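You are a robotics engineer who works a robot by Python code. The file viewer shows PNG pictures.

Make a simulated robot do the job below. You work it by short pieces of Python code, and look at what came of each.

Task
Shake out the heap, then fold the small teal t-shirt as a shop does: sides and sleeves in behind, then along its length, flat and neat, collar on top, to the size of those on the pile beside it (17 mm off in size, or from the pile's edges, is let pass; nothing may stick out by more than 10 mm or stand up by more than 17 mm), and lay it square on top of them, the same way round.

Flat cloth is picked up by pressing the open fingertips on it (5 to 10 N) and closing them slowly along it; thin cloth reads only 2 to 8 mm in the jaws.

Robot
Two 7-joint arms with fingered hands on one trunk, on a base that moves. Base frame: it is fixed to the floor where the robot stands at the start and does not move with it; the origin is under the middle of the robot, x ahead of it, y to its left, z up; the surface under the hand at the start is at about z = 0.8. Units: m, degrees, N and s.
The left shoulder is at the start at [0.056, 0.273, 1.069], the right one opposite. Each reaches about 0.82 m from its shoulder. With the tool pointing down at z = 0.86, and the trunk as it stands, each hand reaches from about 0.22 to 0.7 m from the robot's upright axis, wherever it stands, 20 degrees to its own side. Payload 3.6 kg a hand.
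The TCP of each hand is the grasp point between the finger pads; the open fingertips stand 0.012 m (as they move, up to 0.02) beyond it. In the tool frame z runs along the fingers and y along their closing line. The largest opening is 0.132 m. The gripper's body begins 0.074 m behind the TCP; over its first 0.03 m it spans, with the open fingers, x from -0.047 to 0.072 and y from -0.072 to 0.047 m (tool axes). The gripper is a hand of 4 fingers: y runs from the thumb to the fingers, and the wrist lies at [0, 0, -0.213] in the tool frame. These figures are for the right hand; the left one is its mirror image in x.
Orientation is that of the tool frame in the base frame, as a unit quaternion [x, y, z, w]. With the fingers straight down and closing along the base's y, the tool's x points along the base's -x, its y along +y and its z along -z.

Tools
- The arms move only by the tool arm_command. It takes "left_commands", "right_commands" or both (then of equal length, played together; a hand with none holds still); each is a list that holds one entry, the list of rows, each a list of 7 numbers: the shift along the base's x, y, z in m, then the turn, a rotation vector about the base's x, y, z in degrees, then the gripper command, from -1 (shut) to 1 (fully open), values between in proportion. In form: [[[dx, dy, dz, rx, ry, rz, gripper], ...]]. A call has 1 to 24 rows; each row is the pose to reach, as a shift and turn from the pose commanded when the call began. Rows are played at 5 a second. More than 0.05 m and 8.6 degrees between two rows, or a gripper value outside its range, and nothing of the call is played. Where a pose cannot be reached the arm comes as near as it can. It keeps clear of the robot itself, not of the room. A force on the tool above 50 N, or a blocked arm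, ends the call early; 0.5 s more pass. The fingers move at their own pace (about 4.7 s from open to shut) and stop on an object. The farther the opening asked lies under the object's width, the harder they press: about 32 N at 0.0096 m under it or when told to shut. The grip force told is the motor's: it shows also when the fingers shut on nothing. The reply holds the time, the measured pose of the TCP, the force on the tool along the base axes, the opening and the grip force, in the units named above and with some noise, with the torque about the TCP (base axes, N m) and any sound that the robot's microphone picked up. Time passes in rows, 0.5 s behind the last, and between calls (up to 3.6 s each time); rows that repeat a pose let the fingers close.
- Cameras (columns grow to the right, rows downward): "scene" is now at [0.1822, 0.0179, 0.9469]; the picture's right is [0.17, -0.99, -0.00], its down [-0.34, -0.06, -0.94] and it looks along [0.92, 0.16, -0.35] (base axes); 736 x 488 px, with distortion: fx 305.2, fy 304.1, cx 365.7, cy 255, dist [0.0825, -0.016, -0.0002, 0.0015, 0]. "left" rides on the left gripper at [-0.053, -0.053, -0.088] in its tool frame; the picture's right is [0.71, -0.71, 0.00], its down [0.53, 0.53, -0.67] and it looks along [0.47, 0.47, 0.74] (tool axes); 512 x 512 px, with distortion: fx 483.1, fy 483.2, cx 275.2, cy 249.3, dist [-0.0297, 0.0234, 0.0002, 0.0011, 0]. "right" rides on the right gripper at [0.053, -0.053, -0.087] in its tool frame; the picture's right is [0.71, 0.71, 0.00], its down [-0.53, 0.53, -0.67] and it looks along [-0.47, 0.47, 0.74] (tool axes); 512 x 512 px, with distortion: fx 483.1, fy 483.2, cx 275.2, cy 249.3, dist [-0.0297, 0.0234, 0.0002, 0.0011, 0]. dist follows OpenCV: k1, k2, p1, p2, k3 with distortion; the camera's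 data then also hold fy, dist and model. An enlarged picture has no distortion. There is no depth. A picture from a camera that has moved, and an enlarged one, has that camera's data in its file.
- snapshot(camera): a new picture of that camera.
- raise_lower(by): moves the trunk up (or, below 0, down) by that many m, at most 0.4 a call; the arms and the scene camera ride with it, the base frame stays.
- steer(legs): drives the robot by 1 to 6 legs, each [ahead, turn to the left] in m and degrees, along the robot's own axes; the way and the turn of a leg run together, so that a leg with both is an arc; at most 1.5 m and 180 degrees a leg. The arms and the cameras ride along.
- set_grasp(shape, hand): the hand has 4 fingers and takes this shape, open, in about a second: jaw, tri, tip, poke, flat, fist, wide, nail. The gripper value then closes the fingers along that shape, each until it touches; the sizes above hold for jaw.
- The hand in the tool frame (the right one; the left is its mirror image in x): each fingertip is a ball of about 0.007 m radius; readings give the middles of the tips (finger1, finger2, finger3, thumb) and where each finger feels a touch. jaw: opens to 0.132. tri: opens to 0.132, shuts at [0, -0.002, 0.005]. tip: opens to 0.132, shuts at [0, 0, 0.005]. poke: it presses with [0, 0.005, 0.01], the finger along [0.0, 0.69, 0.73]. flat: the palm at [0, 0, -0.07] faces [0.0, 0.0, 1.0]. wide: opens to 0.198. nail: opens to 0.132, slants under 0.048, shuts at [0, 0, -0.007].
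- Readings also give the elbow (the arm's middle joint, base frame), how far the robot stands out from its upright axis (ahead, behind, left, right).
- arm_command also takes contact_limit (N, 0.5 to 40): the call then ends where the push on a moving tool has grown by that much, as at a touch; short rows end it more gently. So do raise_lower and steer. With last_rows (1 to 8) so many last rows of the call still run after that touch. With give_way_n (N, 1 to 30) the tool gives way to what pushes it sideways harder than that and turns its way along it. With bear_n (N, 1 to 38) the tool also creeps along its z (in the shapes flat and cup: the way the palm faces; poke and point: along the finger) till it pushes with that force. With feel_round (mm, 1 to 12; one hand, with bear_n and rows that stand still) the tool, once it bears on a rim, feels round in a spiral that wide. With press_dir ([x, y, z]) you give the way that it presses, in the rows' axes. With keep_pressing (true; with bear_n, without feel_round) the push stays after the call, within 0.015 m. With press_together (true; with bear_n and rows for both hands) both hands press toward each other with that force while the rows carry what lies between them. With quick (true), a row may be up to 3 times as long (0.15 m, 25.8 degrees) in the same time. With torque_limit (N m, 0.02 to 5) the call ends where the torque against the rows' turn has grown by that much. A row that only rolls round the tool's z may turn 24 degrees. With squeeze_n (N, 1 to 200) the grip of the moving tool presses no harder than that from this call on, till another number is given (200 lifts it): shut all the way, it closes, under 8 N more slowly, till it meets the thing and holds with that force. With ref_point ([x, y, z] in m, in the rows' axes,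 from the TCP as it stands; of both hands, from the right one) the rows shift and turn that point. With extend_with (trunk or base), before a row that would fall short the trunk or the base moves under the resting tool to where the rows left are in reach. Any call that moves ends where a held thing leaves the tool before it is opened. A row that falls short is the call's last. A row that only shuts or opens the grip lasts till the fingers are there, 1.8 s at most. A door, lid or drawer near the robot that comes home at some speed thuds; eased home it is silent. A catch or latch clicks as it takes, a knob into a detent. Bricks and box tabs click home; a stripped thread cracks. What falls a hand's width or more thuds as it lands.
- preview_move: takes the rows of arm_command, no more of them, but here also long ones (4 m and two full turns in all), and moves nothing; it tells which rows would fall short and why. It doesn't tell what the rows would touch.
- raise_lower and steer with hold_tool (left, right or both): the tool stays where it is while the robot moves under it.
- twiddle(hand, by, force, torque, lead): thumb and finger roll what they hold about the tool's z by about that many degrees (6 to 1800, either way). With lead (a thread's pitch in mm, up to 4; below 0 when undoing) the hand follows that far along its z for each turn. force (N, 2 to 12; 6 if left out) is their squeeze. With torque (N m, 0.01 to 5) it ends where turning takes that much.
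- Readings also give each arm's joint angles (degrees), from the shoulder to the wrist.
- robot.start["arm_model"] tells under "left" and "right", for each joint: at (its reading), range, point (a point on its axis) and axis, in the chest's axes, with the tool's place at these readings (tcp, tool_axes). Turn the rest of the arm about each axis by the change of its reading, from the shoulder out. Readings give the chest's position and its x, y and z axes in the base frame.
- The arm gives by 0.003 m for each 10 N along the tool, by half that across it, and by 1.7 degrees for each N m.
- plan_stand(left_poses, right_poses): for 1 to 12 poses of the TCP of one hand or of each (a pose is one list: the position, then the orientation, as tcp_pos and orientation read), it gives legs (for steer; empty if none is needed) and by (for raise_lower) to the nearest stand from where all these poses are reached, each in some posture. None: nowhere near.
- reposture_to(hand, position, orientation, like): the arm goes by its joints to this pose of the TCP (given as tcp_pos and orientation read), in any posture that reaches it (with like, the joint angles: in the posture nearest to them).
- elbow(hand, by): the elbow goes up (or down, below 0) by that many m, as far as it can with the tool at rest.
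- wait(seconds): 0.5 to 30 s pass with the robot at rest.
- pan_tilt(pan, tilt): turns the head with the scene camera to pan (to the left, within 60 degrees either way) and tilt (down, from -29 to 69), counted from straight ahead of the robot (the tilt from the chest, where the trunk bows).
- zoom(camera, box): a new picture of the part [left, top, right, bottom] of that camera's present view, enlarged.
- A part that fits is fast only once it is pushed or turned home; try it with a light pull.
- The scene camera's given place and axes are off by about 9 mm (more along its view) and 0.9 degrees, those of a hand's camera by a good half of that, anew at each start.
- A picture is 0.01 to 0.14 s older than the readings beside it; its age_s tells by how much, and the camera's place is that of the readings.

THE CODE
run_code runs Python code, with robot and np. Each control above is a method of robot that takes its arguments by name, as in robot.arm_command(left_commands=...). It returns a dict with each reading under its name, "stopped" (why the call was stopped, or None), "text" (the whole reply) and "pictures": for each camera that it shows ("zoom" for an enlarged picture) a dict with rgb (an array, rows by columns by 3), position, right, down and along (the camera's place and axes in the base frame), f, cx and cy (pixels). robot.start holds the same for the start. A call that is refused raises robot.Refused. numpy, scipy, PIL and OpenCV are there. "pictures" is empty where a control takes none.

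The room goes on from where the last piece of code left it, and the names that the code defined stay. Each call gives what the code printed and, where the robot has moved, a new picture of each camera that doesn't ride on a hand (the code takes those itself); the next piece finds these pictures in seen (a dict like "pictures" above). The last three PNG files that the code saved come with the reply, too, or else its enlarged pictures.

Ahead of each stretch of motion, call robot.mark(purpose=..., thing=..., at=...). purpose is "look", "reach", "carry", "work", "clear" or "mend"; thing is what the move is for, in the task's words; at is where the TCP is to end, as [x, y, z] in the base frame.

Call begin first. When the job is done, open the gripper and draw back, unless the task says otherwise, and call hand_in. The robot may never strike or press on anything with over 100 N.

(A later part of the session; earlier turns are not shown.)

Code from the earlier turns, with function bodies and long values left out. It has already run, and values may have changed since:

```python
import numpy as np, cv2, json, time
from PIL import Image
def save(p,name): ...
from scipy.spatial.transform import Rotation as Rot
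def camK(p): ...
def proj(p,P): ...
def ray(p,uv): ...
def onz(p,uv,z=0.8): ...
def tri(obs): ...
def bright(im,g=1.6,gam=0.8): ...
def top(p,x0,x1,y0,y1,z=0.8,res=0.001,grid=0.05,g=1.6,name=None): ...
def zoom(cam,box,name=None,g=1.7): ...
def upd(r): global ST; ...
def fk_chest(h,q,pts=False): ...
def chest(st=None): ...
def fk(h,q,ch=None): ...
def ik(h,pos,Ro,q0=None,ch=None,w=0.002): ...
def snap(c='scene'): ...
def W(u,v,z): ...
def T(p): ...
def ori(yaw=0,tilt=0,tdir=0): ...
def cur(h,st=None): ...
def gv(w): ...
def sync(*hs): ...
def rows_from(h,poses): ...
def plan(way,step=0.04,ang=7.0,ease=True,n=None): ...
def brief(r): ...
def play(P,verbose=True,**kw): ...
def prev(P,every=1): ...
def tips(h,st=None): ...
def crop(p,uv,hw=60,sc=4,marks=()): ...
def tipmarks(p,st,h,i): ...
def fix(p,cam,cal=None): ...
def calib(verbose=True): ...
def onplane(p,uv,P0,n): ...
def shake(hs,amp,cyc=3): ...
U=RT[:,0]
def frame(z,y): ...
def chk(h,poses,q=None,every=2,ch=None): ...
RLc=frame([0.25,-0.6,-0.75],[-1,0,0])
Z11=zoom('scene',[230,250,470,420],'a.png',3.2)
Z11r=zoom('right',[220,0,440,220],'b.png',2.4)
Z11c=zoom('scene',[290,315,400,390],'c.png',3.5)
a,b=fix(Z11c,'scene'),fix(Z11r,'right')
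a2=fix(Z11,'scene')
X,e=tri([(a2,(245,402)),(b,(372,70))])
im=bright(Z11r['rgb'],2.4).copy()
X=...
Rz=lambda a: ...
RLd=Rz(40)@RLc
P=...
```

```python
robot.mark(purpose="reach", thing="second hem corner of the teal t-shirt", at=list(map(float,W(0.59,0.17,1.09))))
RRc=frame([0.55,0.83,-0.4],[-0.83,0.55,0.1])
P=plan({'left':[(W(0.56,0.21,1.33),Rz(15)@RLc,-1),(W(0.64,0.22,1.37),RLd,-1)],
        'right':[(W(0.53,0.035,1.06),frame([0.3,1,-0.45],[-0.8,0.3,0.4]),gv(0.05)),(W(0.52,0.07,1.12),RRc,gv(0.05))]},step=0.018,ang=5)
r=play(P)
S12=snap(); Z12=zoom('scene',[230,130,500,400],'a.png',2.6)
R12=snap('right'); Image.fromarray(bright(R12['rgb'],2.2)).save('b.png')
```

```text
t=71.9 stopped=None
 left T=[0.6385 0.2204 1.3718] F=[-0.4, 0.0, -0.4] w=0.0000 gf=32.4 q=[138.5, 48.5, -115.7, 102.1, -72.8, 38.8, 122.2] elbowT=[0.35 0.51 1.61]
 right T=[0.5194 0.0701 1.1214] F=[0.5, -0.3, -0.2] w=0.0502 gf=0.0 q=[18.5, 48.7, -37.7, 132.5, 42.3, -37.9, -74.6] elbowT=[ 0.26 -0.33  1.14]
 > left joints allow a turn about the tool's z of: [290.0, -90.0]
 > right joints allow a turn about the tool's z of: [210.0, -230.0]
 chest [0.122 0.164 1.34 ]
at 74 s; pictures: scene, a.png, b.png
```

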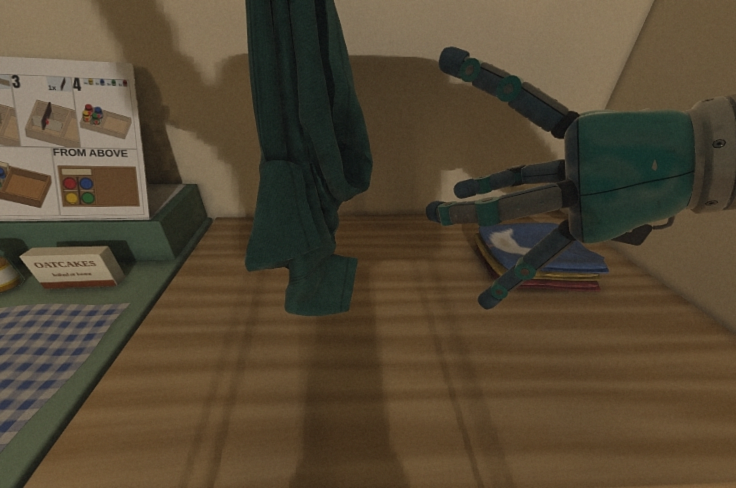

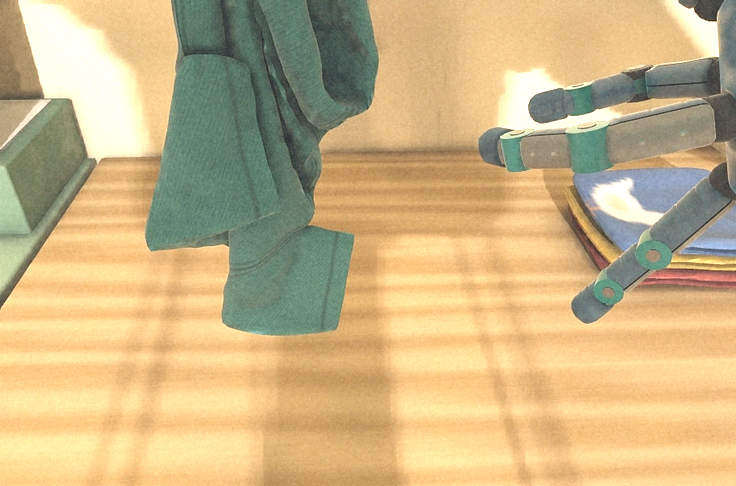

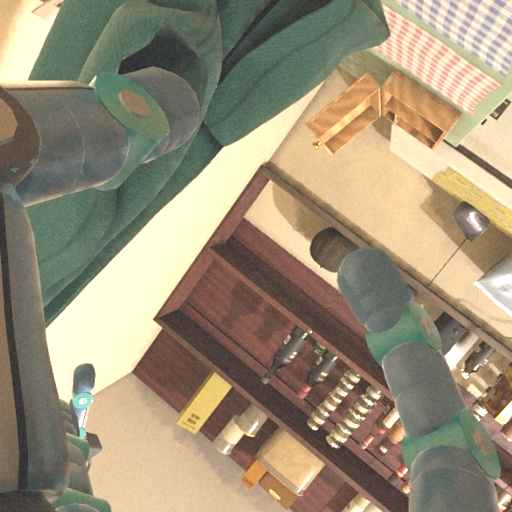

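```python
Z12=zoom('scene',[280,120,420,230],'a.png',3.2); Z12r=zoom('right',[60,0,260,200],'b.png',2.8)
R12=snap('right'); Image.fromarray(bright(R12['rgb'],2.2)).save('c.png')
```

```text
at 75 s; pictures: a.png, b.png, c.png
```

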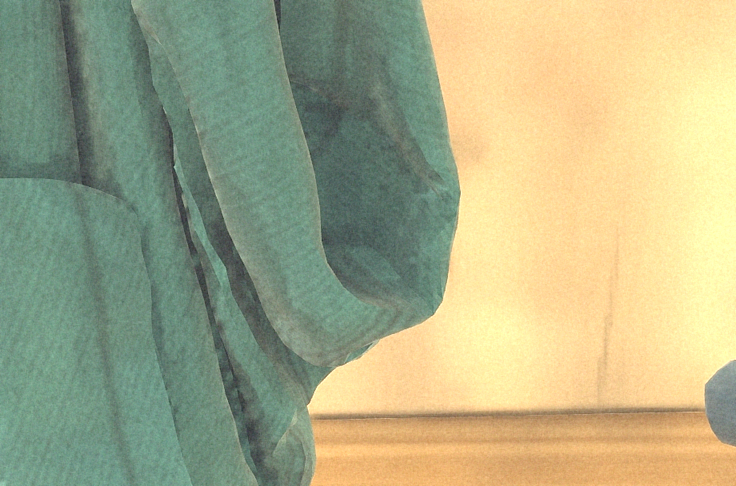

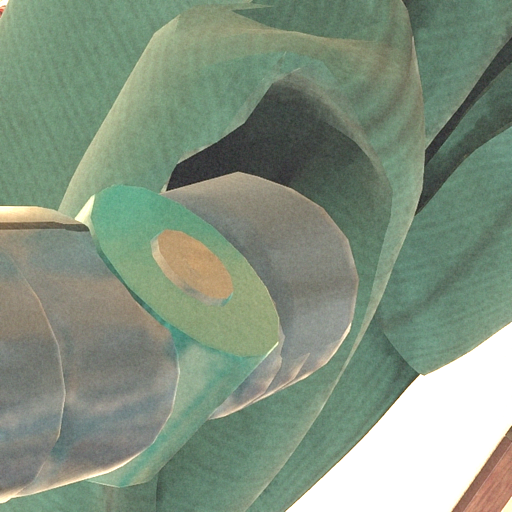

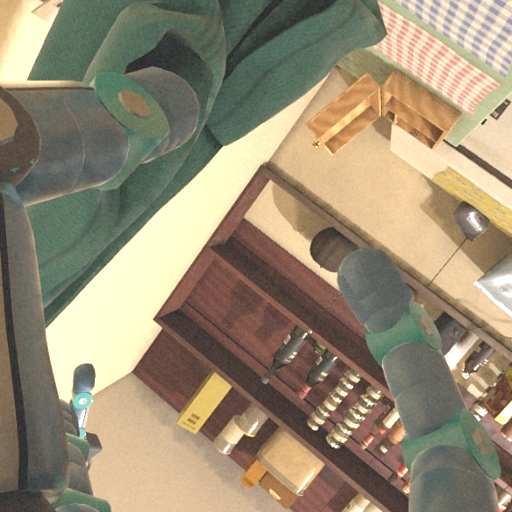

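```python
a,b=fix(Z12,'scene'),fix(Z12r,'right')
print(T(b['position']))
def best(a,u1,b,poly):
    poly=np.array(poly,float); pts=np.concatenate([np.linspace(poly[i],poly[i+1],20) for i in range(len(poly)-1)])
    rs=[tri([(a,u1),(b,p)]) for p in pts]; i=int(np.argmin([e[0] for X,e in rs])); return T(rs[i][0]).round(4),round(rs[i][1][0],4),pts[i].round()
X,e=tri([(a,(436,312)),(b,(280,80))]); print(T(X),e)
near=[(280,80),(330,105),(370,160),(388,200),(385,260),(350,340)]; far=[(280,80),(245,120),(178,162),(165,192)]
for u1 in[(395,308),(350,297),(325,255),(318,200)]: print('near',u1,best(a,u1,b,near))
for u1 in[(447,280),(458,200)]: print('far',u1,best(a,u1,b,far))
print('bottom',best(a,(325,368),b,[(400,0),(415,50),(425,140),(415,215)]))
print('bottom2',best(a,(375,343),b,[(150,35),(185,10),(260,5)]))
```

```text
[ 0.50286178 -0.03200736  1.10780798]
[0.60300272 0.13699022 1.09660161] [0.004236969770102789, 0.004236969770102987]
near (395, 308) (array([0.5914, 0.1479, 1.0999]), 0.0018, array([370., 160.]))
near (350, 297) (array([0.5969, 0.1584, 1.1   ]), 0.0013, array([370., 160.]))
near (325, 255) (array([0.5891, 0.1641, 1.1118]), 0.0001, array([385., 254.]))
near (318, 200) (array([0.5865, 0.1652, 1.1252]), 0.0, array([354., 332.]))
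far (447, 280) (array([0.6037, 0.135 , 1.1003]), 0.0003, array([280.,  80.]))
far (458, 200) (array([0.6085, 0.1324, 1.1178]), 0.0, array([182., 160.]))
bottom (array([0.6107, 0.165 , 1.0761]), 0.0017, array([400.,   0.]))
bottom2 (array([0.6189, 0.1508, 1.0856]), 0.0078, array([260.,   5.]))
at 75 s; pictures: none, as the robot has not moved
```

```python
RRd=frame([0.75,0.62,-0.1],[-0.62,0.75,0.0])
PA=W(0.609,0.153,1.103); GA=PA-RRd[:,2]*0.005
robot.mark(purpose="reach", thing="second hem corner of the teal t-shirt", at=list(map(float,GA)))
P=plan({'right':[(GA-RRd[:,2]*0.045,RRd,gv(0.058)),(GA,RRd,gv(0.058))]},step=0.02,ang=6)
prev(P); chk('right',P['right'])
P['right']+=[(GA,RRd,-1.0)]*3
r=play(P); print(r['right_fingertips'])
zoom('scene',[280,120,450,240],'b.png',2.8); zoom('right',[150,90,370,310],'a.png',3.0);
```

```text
every row is in reach
right fingertips at the last pose, as now bent (base frame): [[0.567, 0.213, 1.01], [0.56, 0.252, 1.104], [0.579, 0.226, 1.201], [0.606, 0.208, 1.104]]
[0.53 0.08 1.12] [ 17.  46. -38. 131.  38. -37. -75.] 0.0 0.0 [ 0.25 -0.32  1.13]
[0.55 0.1  1.11] [ 12.  32. -36. 126.  22. -35. -76.] 0.0 0.0 [ 0.23 -0.27  1.08]
[0.57 0.12 1.11] [  7.  19. -35. 119.   9. -29. -78.] 0.0 0.0 [ 0.21 -0.2   1.05]
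[0.6  0.14 1.1 ] [ 12.  15. -35. 112.   8. -28. -78.] 0.0 0.0 [ 0.23 -0.18  1.05]
[0.61 0.15 1.1 ] [ 13.  15. -35. 111.   8. -27. -78.] 0.0 0.0 [ 0.24 -0.18  1.05]
t=80.4 stopped=None
 left T=[0.6383 0.2203 1.3717] F=[-0.1, 0.0, -0.8] w=0.0000 gf=32.0 q=[138.5, 48.5, -115.7, 102.2, -72.9, 38.7, 122.2] elbowT=[0.35 0.51 1.61]
 right T=[0.6043 0.1492 1.1049] F=[0.1, -0.2, -0.4] w=0.0000 gf=32.1 q=[13.5, 15.7, -36.5, 111.7, 5.9, -28.2, -75.0] elbowT=[ 0.24 -0.18  1.05]
 > right joints allow a turn about the tool's z of: [90.0, -240.0]
 chest [0.122 0.164 1.34 ]
[[0.0835, 0.0004, -0.0001], [0.0002, 0.005, 0.0104], [-0.0822, 0.0009, 0.0012], [0.0007, -0.0079, 0.008]]
at 81 s; pictures: scene, b.png, a.png
```

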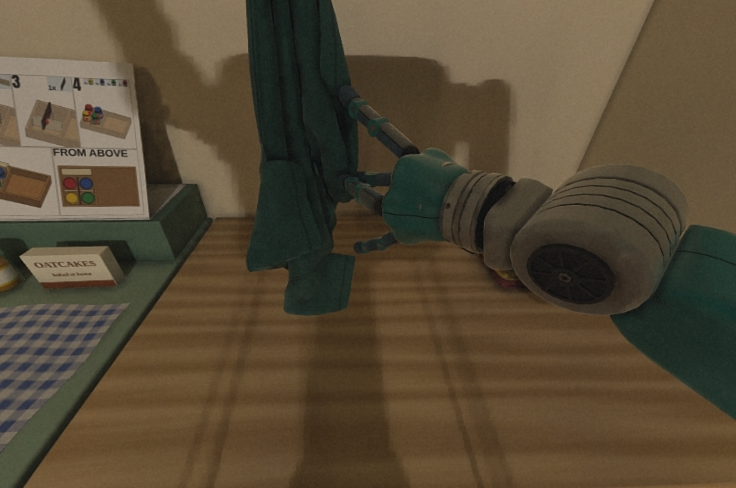

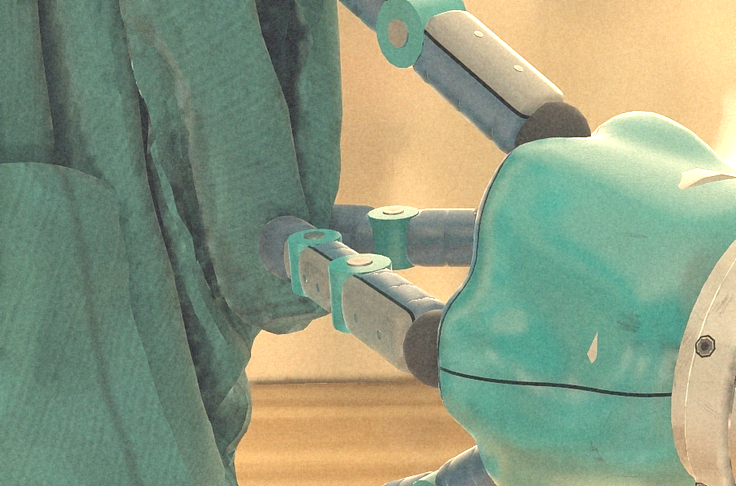

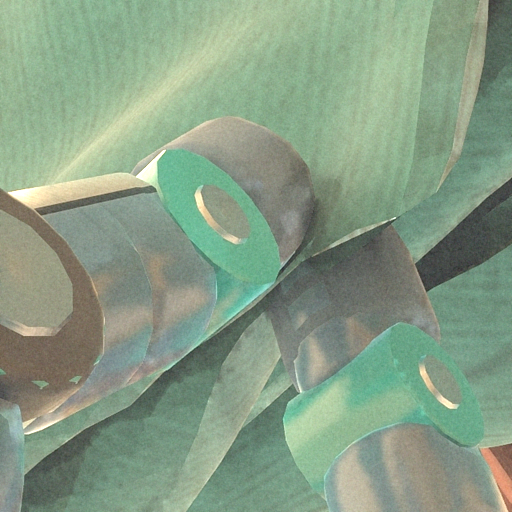

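```python
VC=0.16
RLh=frame([0.3,-0.45,-0.85],[-1,0,0]); RRh=frame([0.3,0.45,-0.85],[-1,0,0])
robot.mark(purpose="work", thing="teal t-shirt: shake it out by both hem corners", at=list(map(float,W(0.58,VC-0.133,1.33))))
def pair(mid,ang,d):
    e=np.array([0,np.cos(np.radians(ang)),np.sin(np.radians(ang))])*d/2
    return W(*(np.array(mid)+e)),W(*(np.array(mid)-e))
def slerp(A,B,f): return Rot.from_rotvec(Rot.from_matrix(B@A.T).as_rotvec()*f).as_matrix()@A
wl=[];wr=[]
for f,mid,ang in[(0.3,(0.61,0.175,1.26),52),(0.65,(0.595,0.165,1.30),25),(1,(0.58,VC,1.33),0)]:
    a_,b_=pair(mid,ang,0.262); wl.append((a_,slerp(RLd,RLh,f),-1)); wr.append((b_,slerp(RRd,RRh,f),-1))
P=plan({'left':wl,'right':wr},step=0.03,ang=7)
print(len(P['left'])); prev(P); chk('right',P['right'],every=4); chk('left',P['left'],every=4)
r=play(P)
upd(robot.pan_tilt(pan=0,tilt=15))
S13=snap(); Image.fromarray(bright(S13['rgb'],2.4)).save('a.png')
```

```text
11
every row is in reach
left fingertips at the last pose, as now bent (base frame): [[0.529, 0.428, 1.293], [0.534, 0.357, 1.321], [0.546, 0.29, 1.371], [0.538, 0.361, 1.327]]
right fingertips at the last pose, as now bent (base frame): [[0.58, 0.034, 1.292], [0.568, 0.108, 1.322], [0.562, 0.175, 1.366], [0.58, 0.107, 1.327]]
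[0.61 0.14 1.11] [ 16.  20. -37. 113.  10. -31. -75.] 0.0 0.0 [ 0.26 -0.2   1.06]
[0.6  0.07 1.19] [ 38.  44. -33. 124.  50. -56. -86.] 0.0 0.0 [ 0.35 -0.3   1.18]
[0.59 0.04 1.29] [  62.   51.  -29.  117.   81.  -83. -100.] 0.0 0.0 [ 0.41 -0.3   1.3 ]
[0.58 0.03 1.33] [  71.   50.  -30.  110.   88.  -94. -105.] 0.0 0.0 [ 0.42 -0.28  1.34]
[0.63 0.23 1.37] [ 138.   50. -116.  103.  -73.   38.  120.] 0.0 0.0 [0.35 0.52 1.61]
[0.6  0.27 1.36] [ 133.   62. -111.  110.  -67.   41.   95.] 0.0 0.0 [0.34 0.58 1.58]
[0.59 0.29 1.34] [ 126.   67. -105.  111.  -61.   46.   71.] 0.0 0.0 [0.34 0.61 1.55]
[0.58 0.29 1.33] [ 123.   68. -104.  111.  -59.   47.   63.] 0.0 0.0 [0.34 0.62 1.55]
t=83.7 stopped=None
 left T=[0.5785 0.2912 1.3318] F=[0.2, -0.2, -0.1] w=0.0000 gf=32.1 q=[124.8, 67.6, -104.6, 111.2, -58.1, 47.1, 63.4] elbowT=[0.34 0.61 1.55]
 right T=[0.5787 0.0285 1.331 ] F=[0.1, 0.1, -0.6] w=0.0000 gf=31.9 q=[75.9, 55.8, -37.1, 111.0, 92.7, -87.4, -104.2] elbowT=[ 0.42 -0.3   1.37]
 > left joints allow a turn about the tool's z of: [240.0, -150.0]
 > right joints allow a turn about the tool's z of: [280.0, -60.0]
 chest [0.122 0.164 1.339]
at 86 s; pictures: scene, a.png
```

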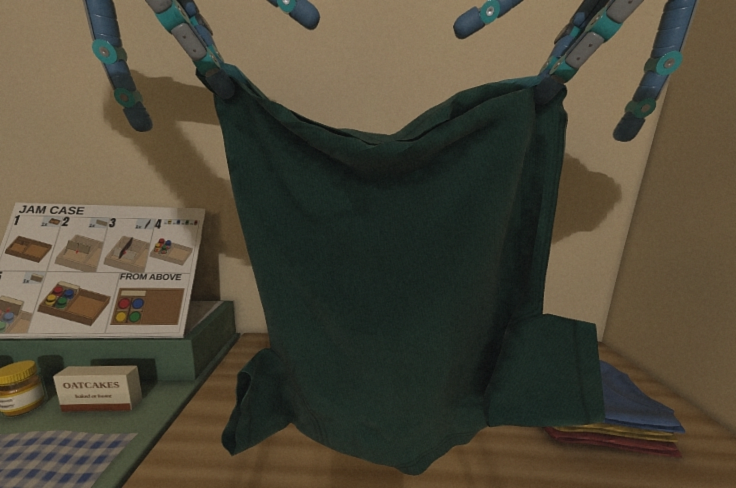

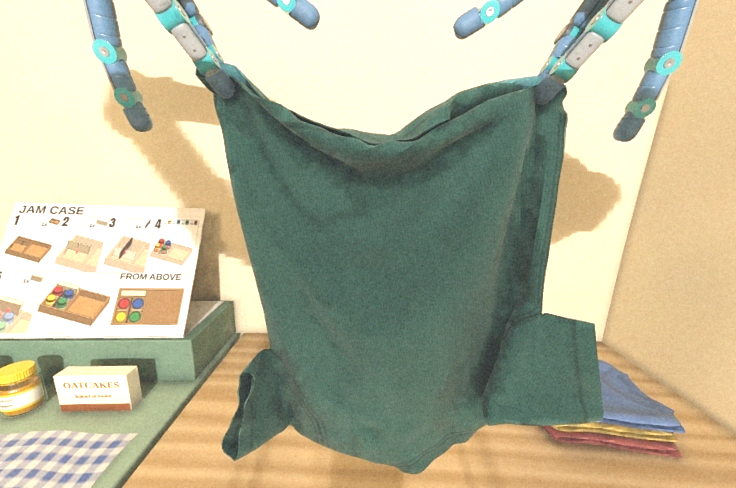

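```python
robot.mark(purpose="work", thing="teal t-shirt: shake it out by both hem corners", at=list(map(float,W(0.58,VC-0.14,1.33))))
RLh=frame([0.25,-0.15,-0.95],[-1,0,0]); RRh=frame([0.25,0.15,-0.95],[-1,0,0])
a_,b_=pair((0.58,VC,1.33),0,0.278)
P=plan({'left':[(a_,RLh,-1)],'right':[(b_,RRh,-1)]},step=0.02,ang=7)
amp=W(0.02,0,0.04)
for h,p_,R_ in(('left',a_,RLh),('right',b_,RRh)):
    for i in range(3): P[h]+=[(p_+amp,R_,-1),(p_-amp,R_,-1)]
    P[h]+=[(p_,R_,-1)]*2
r=play(P,quick=True)
```

```text
t=90.1 stopped=None
 left T=[0.5794 0.299  1.3315] F=[-0.1, -0.2, -0.5] w=0.0000 gf=32.5 q=[130.6, 57.3, -107.7, 103.4, -58.4, 63.1, 62.3] elbowT=[0.36 0.56 1.58]
 right T=[0.5792 0.0212 1.3312] F=[0.2, 0.2, -0.5] w=0.0000 gf=32.1 q=[91.8, 53.8, -53.7, 104.2, 96.0, -96.4, -106.7] elbowT=[ 0.43 -0.26  1.43]
 > left joints allow a turn about the tool's z of: [240.0, -140.0]
 > right joints allow a turn about the tool's z of: [280.0, -60.0]
 chest [0.122 0.164 1.339]
at 91 s; pictures: scene
```

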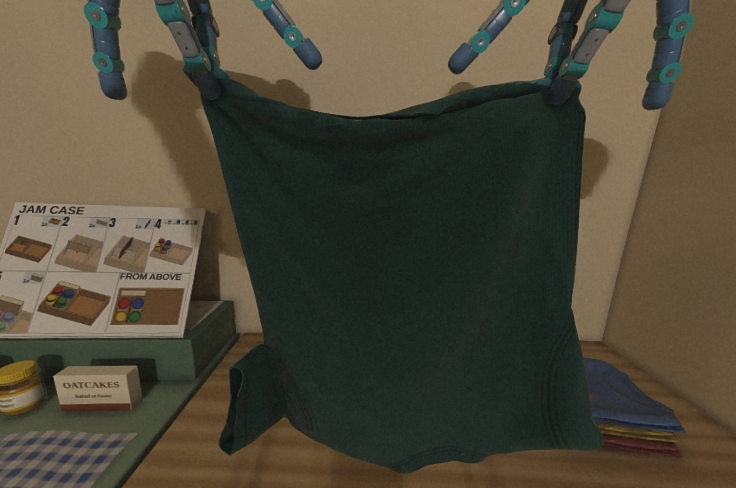

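```python
S14=snap(); L14=snap('left'); R14=snap('right')
Image.fromarray(np.hstack([bright(L14['rgb'],2),bright(R14['rgb'],2)])).save('b.png')
Z14=zoom('scene',[440,280,700,488],'a.png',3.2)
Z14b=zoom('scene',[180,280,480,488],'c.png',3.2)
print(T(onplane(fix(S14,'scene'),[(205,100),(585,100),(268,345),(573,315),(410,472),(490,462),(290,425),(555,450)],W(0.585,0,0),U)).round(3))
```

```text
[[ 0.585  0.309  1.313]
 [ 0.585 -0.005  1.317]
 [ 0.585  0.271  1.083]
 [ 0.585 -0.032  1.126]
 [ 0.585  0.117  0.928]
 [ 0.585  0.029  0.947]
 [ 0.585  0.251  0.986]
 [ 0.585 -0.038  0.967]]
at 92 s; pictures: b.png, a.png, c.png
```

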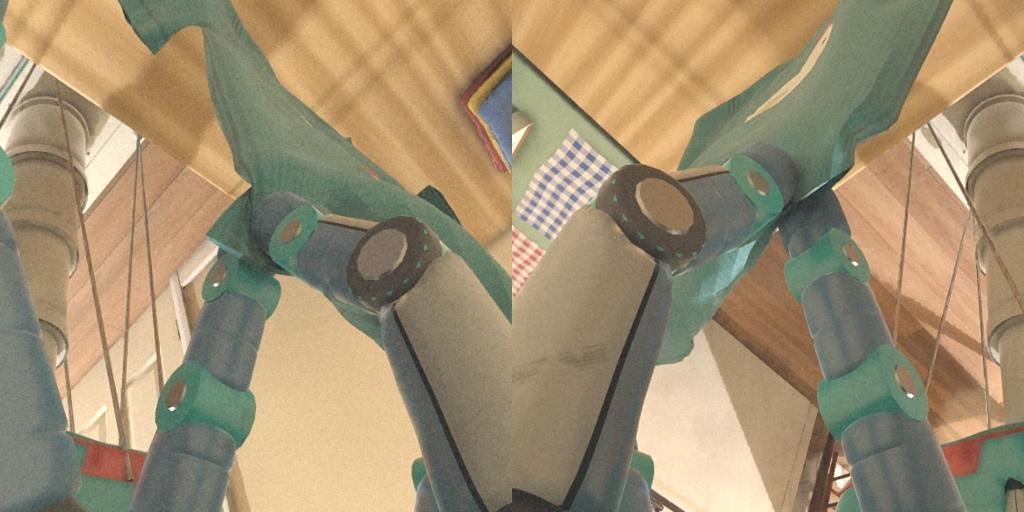

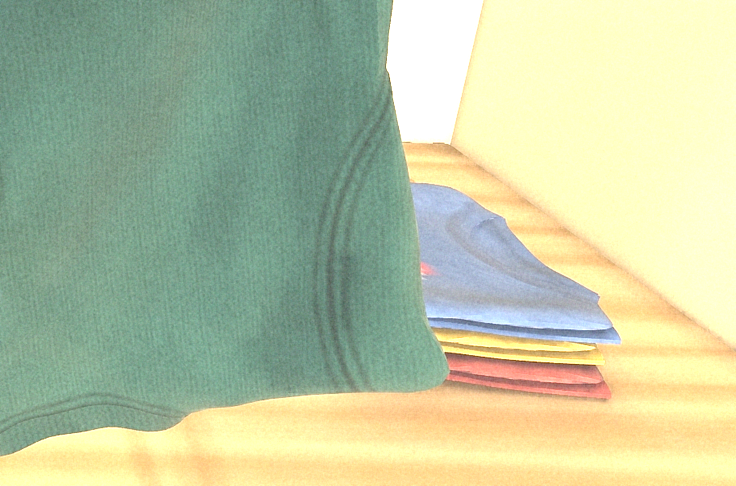

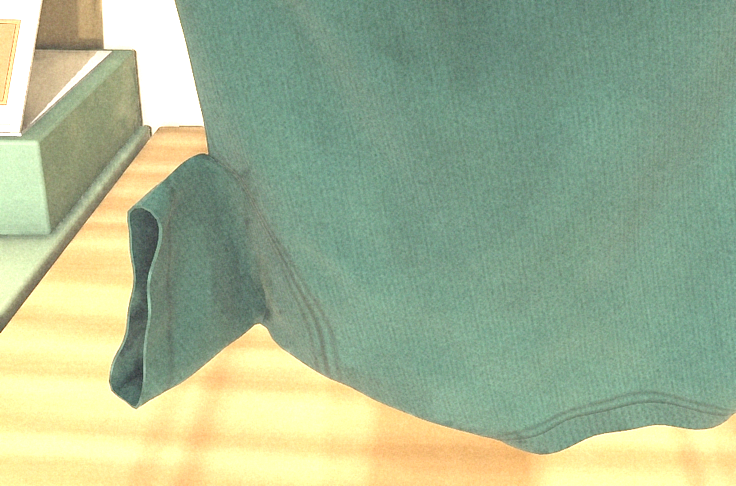

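```python
robot.mark(purpose="work", thing="teal t-shirt: lay it flat, face down", at=list(map(float,W(0.53,0.19-0.14,1.17))))
a_,b_=pair((0.50,0.09,1.33),0,0.282)
P=plan({'left':[(a_,RLh,-1)],'right':[(b_,RRh,-1)]},step=0.018)
prev(P); chk('right',P['right'],every=10); chk('left',P['left'],every=10)
r=play(P)
r=upd(robot.raise_lower(by=-0.15)); brief(r); sync()
upd(robot.pan_tilt(pan=0,tilt=38))
S15=snap(); Image.fromarray(bright(S15['rgb'],2.6)).save('a.png')
L15=snap('left'); R15=snap('right')
Image.fromarray(np.hstack([bright(L15['rgb'],2),bright(R15['rgb'],2)])).save('b.png')
```

```text
every row is in reach
left fingertips at the last pose, as now bent (base frame): [[0.456, 0.368, 1.316], [0.461, 0.291, 1.32], [0.476, 0.211, 1.344], [0.466, 0.293, 1.327]]
right fingertips at the last pose, as now bent (base frame): [[0.512, -0.06, 1.316], [0.498, 0.015, 1.322], [0.491, 0.095, 1.343], [0.51, 0.016, 1.326]]
[0.57 0.01 1.33] [  91.   55.  -53.  106.   96.  -96. -106.] 0.0 0.0 [ 0.42 -0.27  1.43]
[ 0.5  -0.05  1.33] [  86.   72.  -47.  124.  105.  -95. -104.] 0.0 0.0 [ 0.36 -0.34  1.44]
[0.57 0.29 1.33] [ 131.   57. -108.  104.  -59.   62.   64.] 0.0 0.0 [0.36 0.56 1.58]
[0.5  0.23 1.33] [ 138.   51. -105.  114.  -57.   59.   79.] 0.0 0.0 [0.34 0.52 1.61]
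t=93.5 stopped=None
 left T=[0.4994 0.2315 1.331 ] F=[0.0, -0.2, -0.4] w=0.0000 gf=32.3 q=[137.6, 51.6, -104.2, 114.2, -57.6, 59.6, 79.6] elbowT=[0.34 0.53 1.61]
 right T=[ 0.499  -0.0507  1.3313] F=[0.2, 0.2, -0.3] w=0.0000 gf=32.2 q=[85.3, 71.5, -45.0, 123.8, 105.2, -96.1, -103.5] elbowT=[ 0.36 -0.34  1.43]
 > left joints allow a turn about the tool's z of: [260.0, -140.0]
 > right joints allow a turn about the tool's z of: [280.0, -70.0]
 chest [0.122 0.164 1.339]
t=96.2 stopped=None
 left T=[0.499  0.2308 1.1824] F=[-0.1, -0.2, -1.0] w=0.0000 gf=32.4 q=[120.0, 52.7, -80.7, 114.6, -69.4, 75.7, 88.5] elbowT=[0.4  0.55 1.39]
 right T=[ 0.4994 -0.0505  1.1823] F=[0.2, 0.1, -0.5] w=0.0000 gf=31.8 q=[78.3, 65.0, -32.7, 123.8, 102.2, -105.4, -100.7] elbowT=[ 0.39 -0.33  1.25]
 chest [0.125 0.164 1.189]
at 98 s; pictures: scene, a.png, b.png
```

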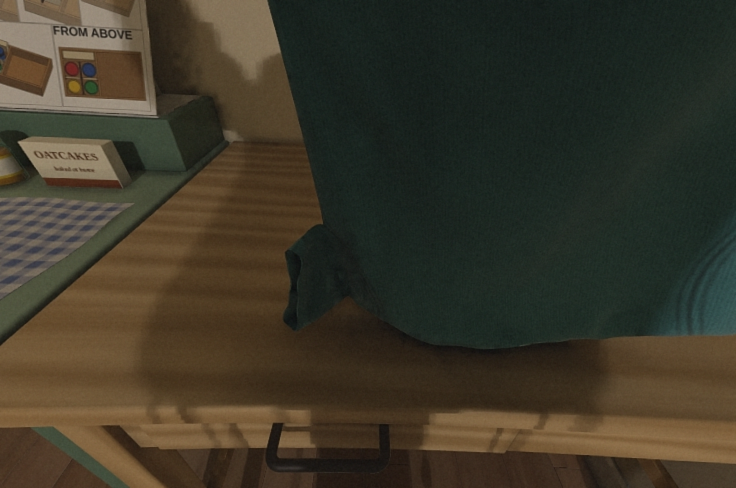

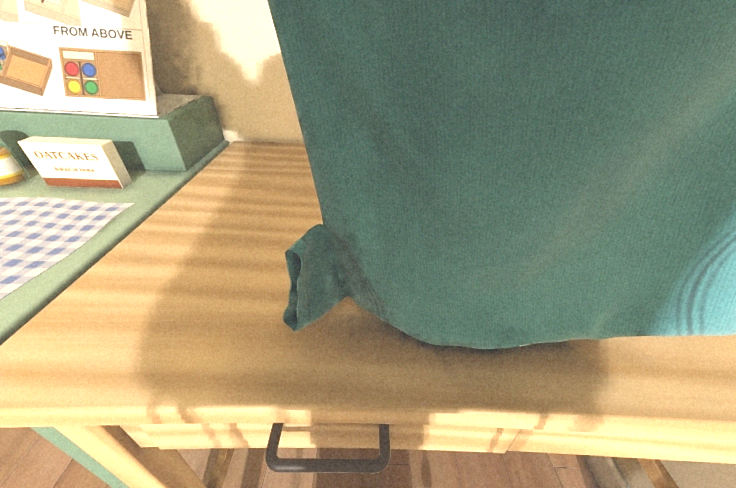

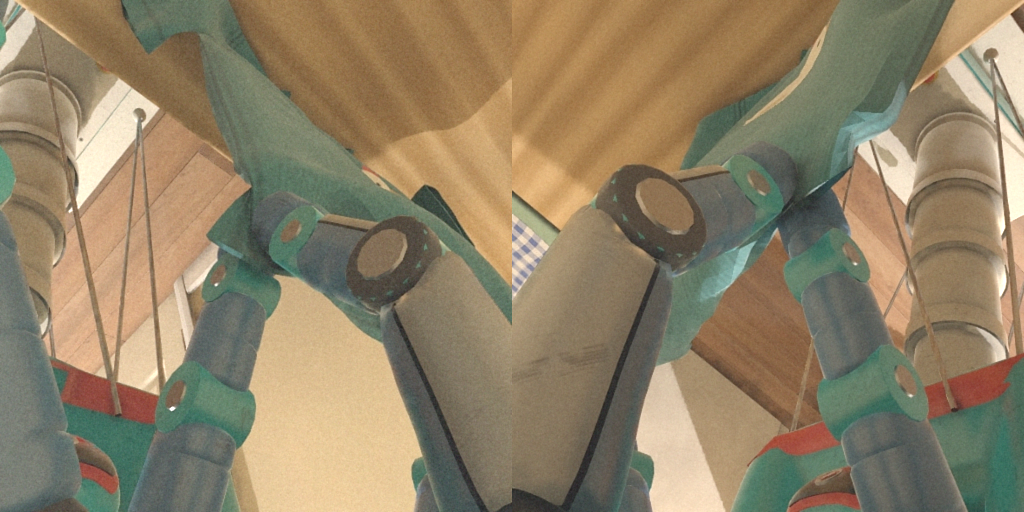

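```python
wl=[];wr=[]
for mid in[(0.545,0.10,1.165),(0.575,0.15,1.14),(0.60,0.22,1.13)]:
    a_,b_=pair(mid,0,0.282); wl.append((a_,RLh,-1)); wr.append((b_,RRh,-1))
P=plan({'left':wl,'right':wr},step=0.02)
r=play(P)
S16=snap(); Image.fromarray(bright(S16['rgb'],2.6)).save('a.png')
L16=snap('left'); R16=snap('right')
Image.fromarray(np.hstack([bright(L16['rgb'],2),bright(R16['rgb'],2)])).save('b.png')
```

```text
t=100.8 stopped=None
 left T=[0.5998 0.3613 1.1287] F=[0.0, 0.1, -0.6] w=0.0000 gf=31.8 q=[105.5, 66.8, -84.7, 107.1, -75.9, 73.0, 63.0] elbowT=[0.38 0.63 1.33]
 right T=[0.5997 0.0782 1.1293] F=[-0.3, -0.1, -0.1] w=0.0000 gf=31.5 q=[88.1, 41.8, -54.0, 99.8, 85.6, -96.5, -103.6] elbowT=[ 0.46 -0.21  1.24]
 > left joints allow a turn about the tool's z of: [230.0, -110.0]
 > right joints allow a turn about the tool's z of: [280.0, -60.0]
 chest [0.126 0.164 1.189]
at 102 s; pictures: scene, a.png, b.png
```

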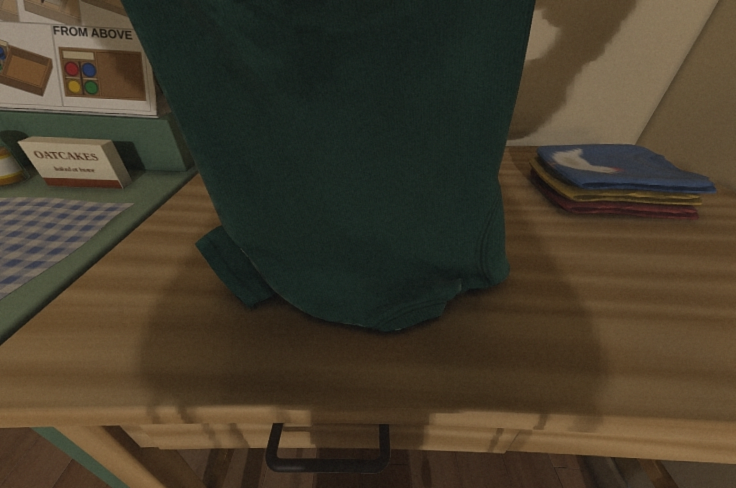

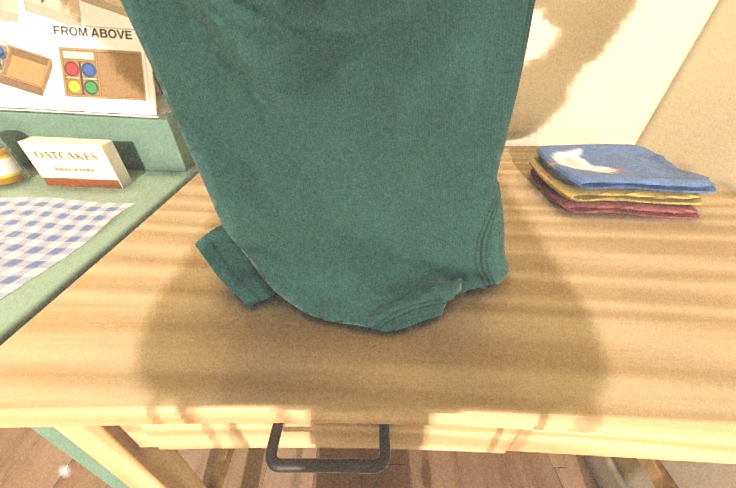

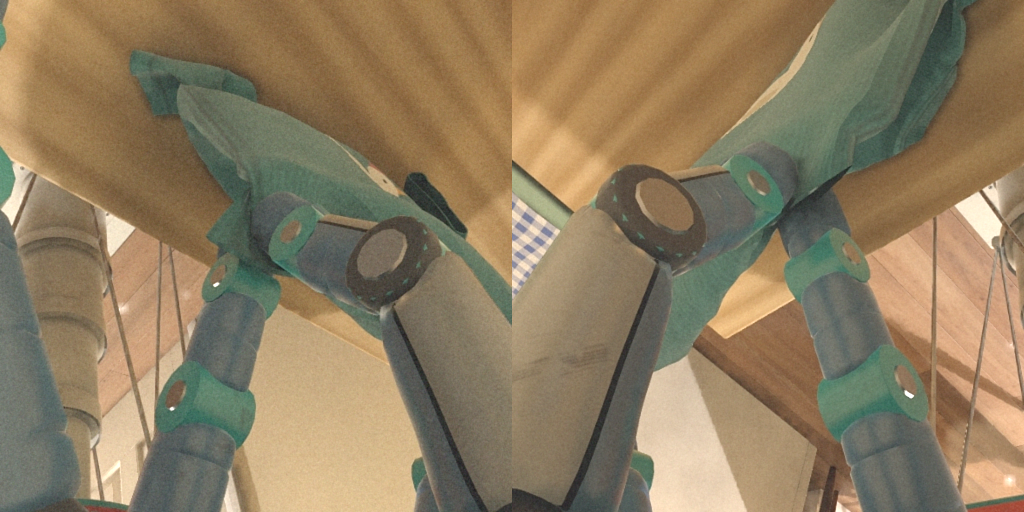

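```python
robot.mark(purpose="work", thing="teal t-shirt: shake the right sleeve out", at=list(map(float,W(0.50,0.06,1.22))))
RLt=frame([0.25,-0.55,-0.8],[-1,0,0]); RRt=frame([0.25,-0.1,-0.95],[-1,0,0])
a1,b1=pair((0.57,0.20,1.24),12,0.282); a_,b_=pair((0.52,0.17,1.31),38,0.28)
P=plan({'left':[(a1,RLh,-1),(a_,RLt,-1)],'right':[(b1,RRh,-1),(b_,RRt,-1)]},step=0.035)
prev(P); chk('right',P['right'],every=10); chk('left',P['left'],every=10)
amp=W(0,0,0.025)
for h,p_,R_ in(('left',a_,RLt),('right',b_,RRt)):
    for i in range(2): P[h]+=[(p_+amp,R_,-1),(p_-amp,R_,-1)]
    P[h]+=[(p_,R_,-1)]*2
r=play(P,quick=True)
```

```text
every row is in reach
left fingertips at the last pose, as now bent (base frame): [[0.473, 0.406, 1.349], [0.476, 0.338, 1.386], [0.488, 0.277, 1.443], [0.481, 0.343, 1.392]]
right fingertips at the last pose, as now bent (base frame): [[0.518, 0.05, 1.227], [0.505, 0.124, 1.213], [0.497, 0.207, 1.213], [0.516, 0.126, 1.217]]
[0.6  0.08 1.14] [  89.   42.  -53.  100.   86.  -97. -103.] 0.0 0.0 [ 0.46 -0.21  1.25]
[0.52 0.06 1.22] [ 106.   43.  -56.  104.  101. -112.  -95.] 0.0 0.0 [ 0.44 -0.19  1.33]
[0.6  0.36 1.15] [107.  67. -84. 107. -75.  75.  63.] 0.0 0.0 [0.38 0.63 1.34]
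[0.52 0.28 1.4 ] [123.  66. -67.  90. -49.  82.  70.] 0.0 0.0 [0.34 0.61 1.41]
t=106.0 stopped=None
 left T=[0.5218 0.2809 1.3941] F=[0.4, -1.1, -2.4] w=0.0000 gf=32.1 q=[124.5, 66.4, -68.4, 90.5, -48.6, 81.9, 69.0] elbowT=[0.34 0.61 1.41]
 right T=[0.5212 0.0603 1.2231] F=[0.0, 1.5, 1.7] w=0.0000 gf=31.4 q=[118.8, 48.7, -74.2, 104.2, 109.5, -98.2, -99.1] elbowT=[ 0.41 -0.2   1.39]
 > left joints allow a turn about the tool's z of: [250.0, -140.0]
 > right joints allow a turn about the tool's z of: [310.0, -70.0]
 chest [0.127 0.164 1.19 ]
at 106 s; pictures: scene
```

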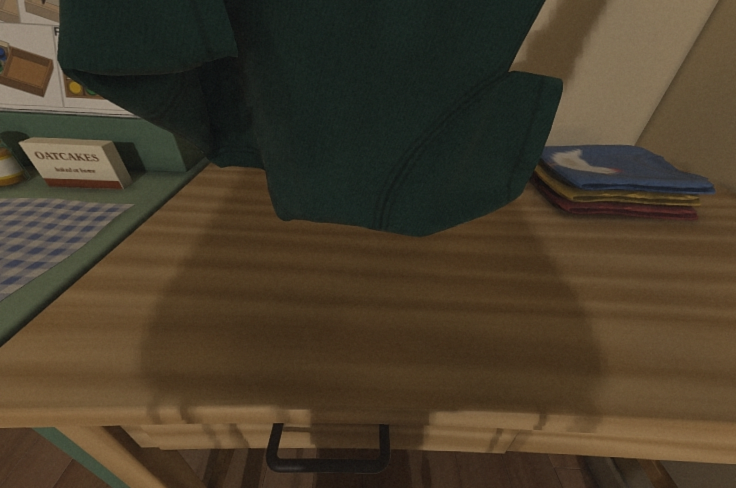

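```python
robot.mark(purpose="work", thing="teal t-shirt: hang it before the table's edge to draw it on flat", at=list(map(float,W(0.39,0.02,1.10))))
r=upd(robot.steer(legs=[[-0.10,0]])); brief(r); sync(); print(r['robot x, y, heading'])
RLv=frame([0.0,-0.15,-1],[-1,0,0]); RRv=frame([0.0,0.15,-1],[-1,0,0])
wl=[];wr=[]
for mid,ang,f in[((0.385,0.17,1.27),36,0.3),((0.38,0.165,1.15),28,0.6),((0.395,0.16,1.12),15,0.8),((0.405,0.16,1.09),0,1.0)]:
    a_,b_=pair(mid,ang,0.276); wl.append((a_,slerp(RLt,RLv,f),-1)); wr.append((b_,slerp(RRt,RRv,f),-1))
P=plan({'left':wl,'right':wr},step=0.02)
print(len(P['left'])); pv=prev(P); chk('right',P['right'],every=4); chk('left',P['left'],every=4)
```

```text
t=108.5 stopped=None
 left T=[0.42   0.28   1.3942] F=[-0.3, -1.0, -2.3] w=0.0000 gf=32.3 q=[124.5, 66.4, -68.4, 90.5, -48.6, 81.9, 69.0] elbowT=[0.24 0.61 1.41]
 right T=[0.4194 0.0587 1.2232] F=[-0.5, 1.2, 1.9] w=0.0000 gf=31.9 q=[118.8, 48.8, -74.2, 104.3, 109.5, -98.2, -99.1] elbowT=[ 0.31 -0.2   1.39]
 chest [0.025 0.163 1.19 ]
[0.0019, 0.1634, 7.6]
17
every row is in reach
left fingertips at the last pose, as now bent (base frame): [[0.353, 0.421, 1.075], [0.354, 0.345, 1.081], [0.373, 0.265, 1.103], [0.362, 0.347, 1.087]]
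right fingertips at the last pose, as now bent (base frame): [[0.407, 0.0, 1.075], [0.393, 0.075, 1.08], [0.387, 0.157, 1.103], [0.405, 0.076, 1.083]]
[0.41 0.06 1.22] [118.  49. -74. 106. 110. -97. -98.] 0.0 0.0 [ 0.31 -0.2   1.39]
[0.38 0.05 1.16] [112.  53. -74. 116. 110. -89. -92.] 0.0 0.0 [ 0.31 -0.23  1.36]
[0.38 0.05 1.1 ] [104.  55. -77. 122. 105. -83. -91.] 0.0 0.0 [ 0.32 -0.25  1.33]
[0.39 0.03 1.08] [ 99.  59. -77. 120. 105. -80. -98.] 0.0 0.0 [ 0.32 -0.27  1.31]
[0.41 0.02 1.09] [  97.   60.  -75.  116.  109.  -80. -104.] 0.0 0.0 [ 0.31 -0.28  1.3 ]
[0.41 0.02 1.09] [  97.   60.  -75.  116.  109.  -80. -104.] 0.0 0.0 [ 0.31 -0.28  1.3 ]
[0.41 0.28 1.39] [124.  67. -69.  92. -49.  82.  70.] 0.0 0.0 [0.24 0.61 1.41]
[0.38 0.28 1.32] [122.  68. -71. 104. -49.  82.  73.] 0.0 0.0 [0.24 0.62 1.4 ]
[0.38 0.29 1.24] [117.  69. -75. 114. -54.  76.  75.] 0.0 0.0 [0.25 0.62 1.38]
[0.39 0.29 1.16] [111.  65. -81. 116. -60.  74.  75.] 0.0 0.0 [0.28 0.61 1.36]
[0.41 0.3  1.09] [106.  60. -86. 116. -67.  73.  74.] 0.0 0.0 [0.3  0.6  1.34]
[0.41 0.3  1.09] [106.  60. -86. 116. -67.  73.  74.] 0.0 0.0 [0.3  0.6  1.34]
at 109 s; pictures: scene
```

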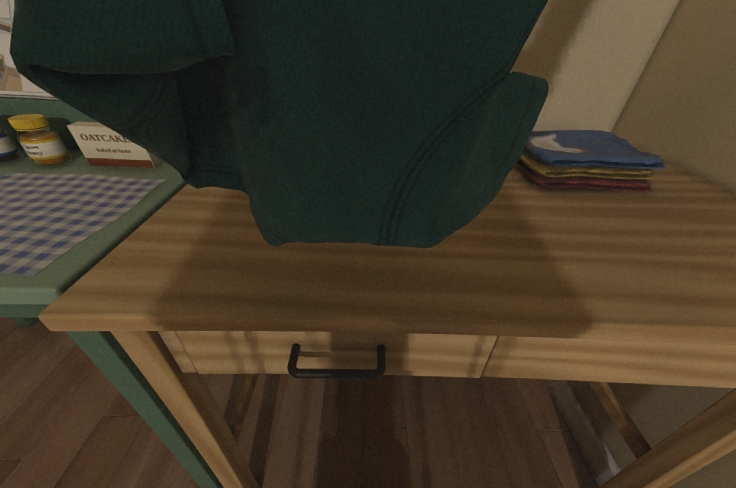

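```python
wl=[];wr=[]
for mid,ang,f in[((0.36,0.17,1.28),37,0.3),((0.355,0.165,1.15),32,0.6),((0.40,0.16,1.13),24,0.8),((0.425,0.16,1.105),0,1.0)]:
    a_,b_=pair(mid,ang,0.276); wl.append((a_,slerp(RLt,RLv,f),-1)); wr.append((b_,slerp(RRt,RRv,f),-1))
P=plan({'left':wl,'right':wr},step=0.02)
r=play(P)
L17=snap('left'); R17=snap('right')
Image.fromarray(np.hstack([bright(L17['rgb'],2),bright(R17['rgb'],2)])).save('b.png')
S17=snap(); Image.fromarray(bright(S17['rgb'],2.6)).save('a.png')
```

```text
t=118.2 stopped=None
 left T=[0.4239 0.298  1.1061] F=[-0.3, 0.1, -0.7] w=0.0000 gf=32.2 q=[107.1, 58.7, -85.3, 110.6, -64.9, 75.4, 70.8] elbowT=[0.31 0.59 1.34]
 right T=[0.4244 0.0223 1.105 ] F=[-0.2, 0.1, -0.3] w=0.0000 gf=32.0 q=[97.9, 59.1, -73.9, 111.4, 110.3, -82.4, -106.8] elbowT=[ 0.31 -0.28  1.3 ]
 > left joints allow a turn about the tool's z of: [250.0, -140.0]
 > right joints allow a turn about the tool's z of: [320.0, -70.0]
 chest [0.024 0.163 1.19 ]
at 119 s; pictures: scene, b.png, a.png
```

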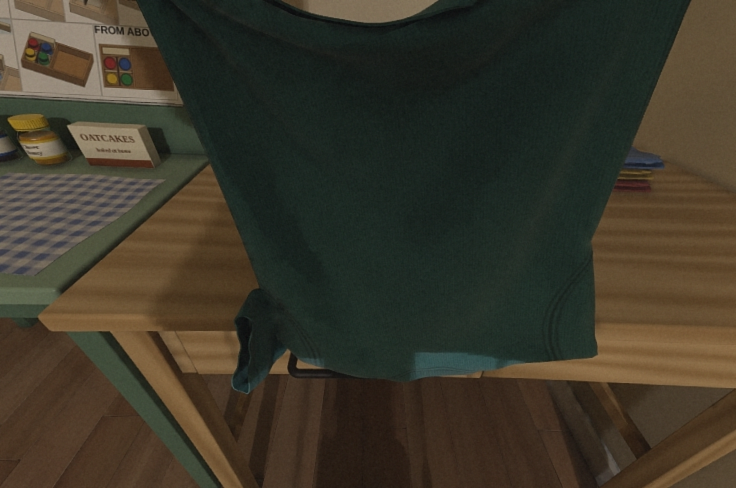

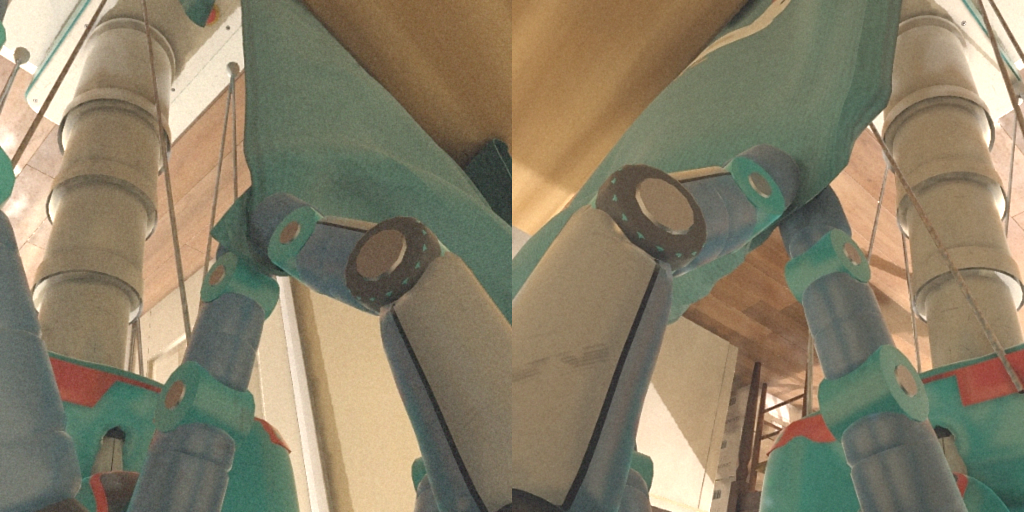

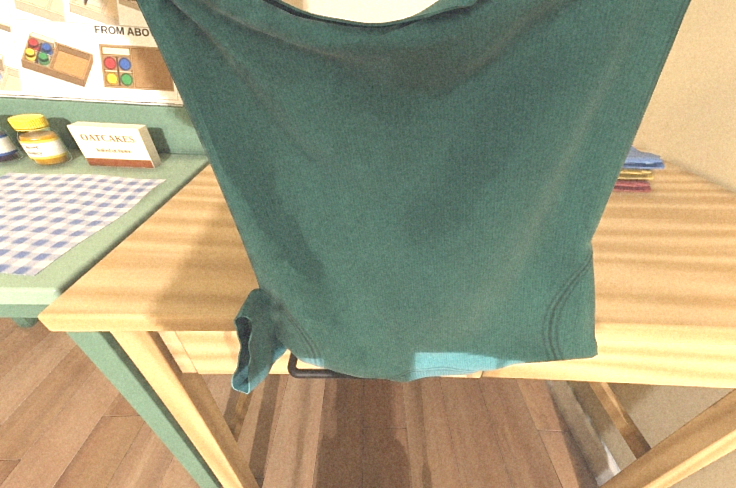

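```python
Z17=zoom('left',[382,90,512,220],'a.png',3.5)
Z17s=zoom('scene',[500,220,680,400],'b.png',3.0)
b=fix(L17,'left')
for z in(0.78,0.8,0.83,0.86): print(z,T(onz(b,[(497,139),(510,150),(465,167)],z)).round(3))
a=fix(S17,'scene')
for u in(0.36,0.38,0.40,0.42): print(u,T(onplane(a,[(597,355),(590,243),(555,360),(410,380),(290,350),(240,392)],W(u,0,0),U)).round(3).tolist())
print('edge',T(onz(a,[(50,318),(700,323)],0.8)), T(onz(b,[(330,25),(462,167)],0.8)))
```

```text
0.78 [[ 0.461 -0.049  0.78 ]
 [ 0.464 -0.074  0.78 ]
 [ 0.418 -0.057  0.78 ]]
0.8 [[ 0.461 -0.028  0.8  ]
 [ 0.465 -0.052  0.8  ]
 [ 0.421 -0.036  0.8  ]]
0.83 [[ 0.463  0.003  0.83 ]
 [ 0.466 -0.02   0.83 ]
 [ 0.425 -0.005  0.83 ]]
0.86 [[0.464 0.033 0.86 ]
 [0.466 0.013 0.86 ]
 [0.43  0.027 0.86 ]]
0.36 [[0.36, -0.034, 0.829], [0.36, 0.023, 0.948], [0.36, -0.003, 0.819], [0.36, 0.123, 0.776], [0.36, 0.239, 0.821], [0.36, 0.301, 0.748]]
0.38 [[0.38, -0.058, 0.802], [0.38, 0.006, 0.935], [0.38, -0.023, 0.79], [0.38, 0.118, 0.743], [0.38, 0.247, 0.793], [0.38, 0.316, 0.711]]
0.4 [[0.4, -0.081, 0.774], [0.4, -0.011, 0.921], [0.4, -0.043, 0.762], [0.4, 0.113, 0.709], [0.4, 0.255, 0.765], [0.4, 0.331, 0.674]]
0.42 [[0.42, -0.105, 0.747], [0.42, -0.028, 0.908], [0.42, -0.062, 0.733], [0.42, 0.107, 0.676], [0.42, 0.263, 0.736], [0.42, 0.346, 0.638]]
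edge [[ 0.41381201  0.50447082  0.8       ]
 [ 0.42844117 -0.18951175  0.8       ]] [[ 0.41793886  0.18593368  0.8       ]
 [ 0.41866146 -0.03324898  0.8       ]]
at 119 s; pictures: a.png, b.png
```

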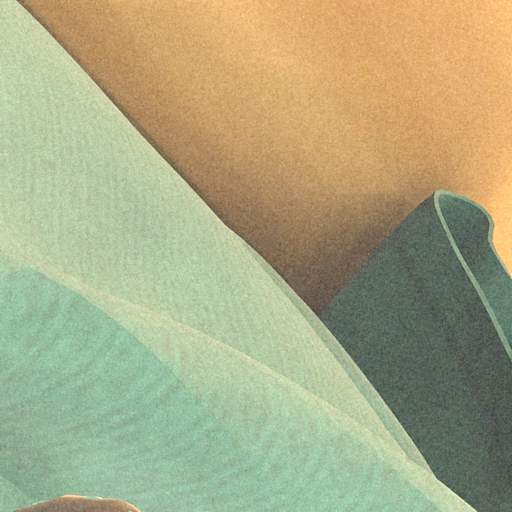

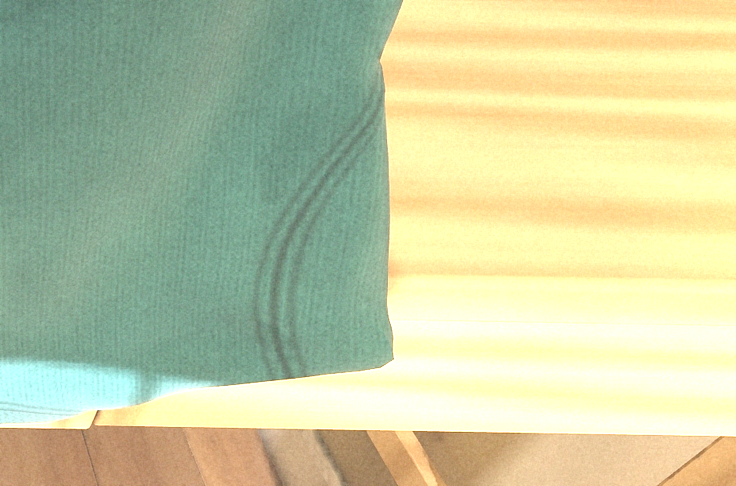

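```python
wl=[];wr=[]
for mid in[(0.43,0.21,1.085),(0.44,0.28,1.04)]:
    a_,b_=pair(mid,0,0.277); wl.append((a_,RLv,-1)); wr.append((b_,RRv,-1))
P=plan({'left':wl,'right':wr},step=0.015)
r=play(P)
L18=snap('left'); R18=snap('right')
Image.fromarray(np.hstack([bright(L18['rgb'],2),bright(R18['rgb'],2)])).save('b.png')
S18=snap(); Image.fromarray(bright(S18['rgb'],2.6)).save('a.png')
```

```text
t=121.7 stopped=None
 left T=[0.4393 0.4185 1.0407] F=[-0.4, -0.2, -0.7] w=0.0000 gf=31.5 q=[95.3, 74.5, -88.6, 113.8, -71.5, 72.1, 55.0] elbowT=[0.26 0.67 1.3 ]
 right T=[0.4385 0.1422 1.0397] F=[-0.2, 0.2, -0.3] w=0.0000 gf=31.7 q=[98.1, 36.5, -80.0, 98.8, 102.6, -75.4, -98.9] elbowT=[ 0.37 -0.17  1.28]
 > left joints allow a turn about the tool's z of: [230.0, -120.0]
 > right joints allow a turn about the tool's z of: [310.0, -70.0]
 chest [0.025 0.163 1.19 ]
at 123 s; pictures: scene, b.png, a.png
```

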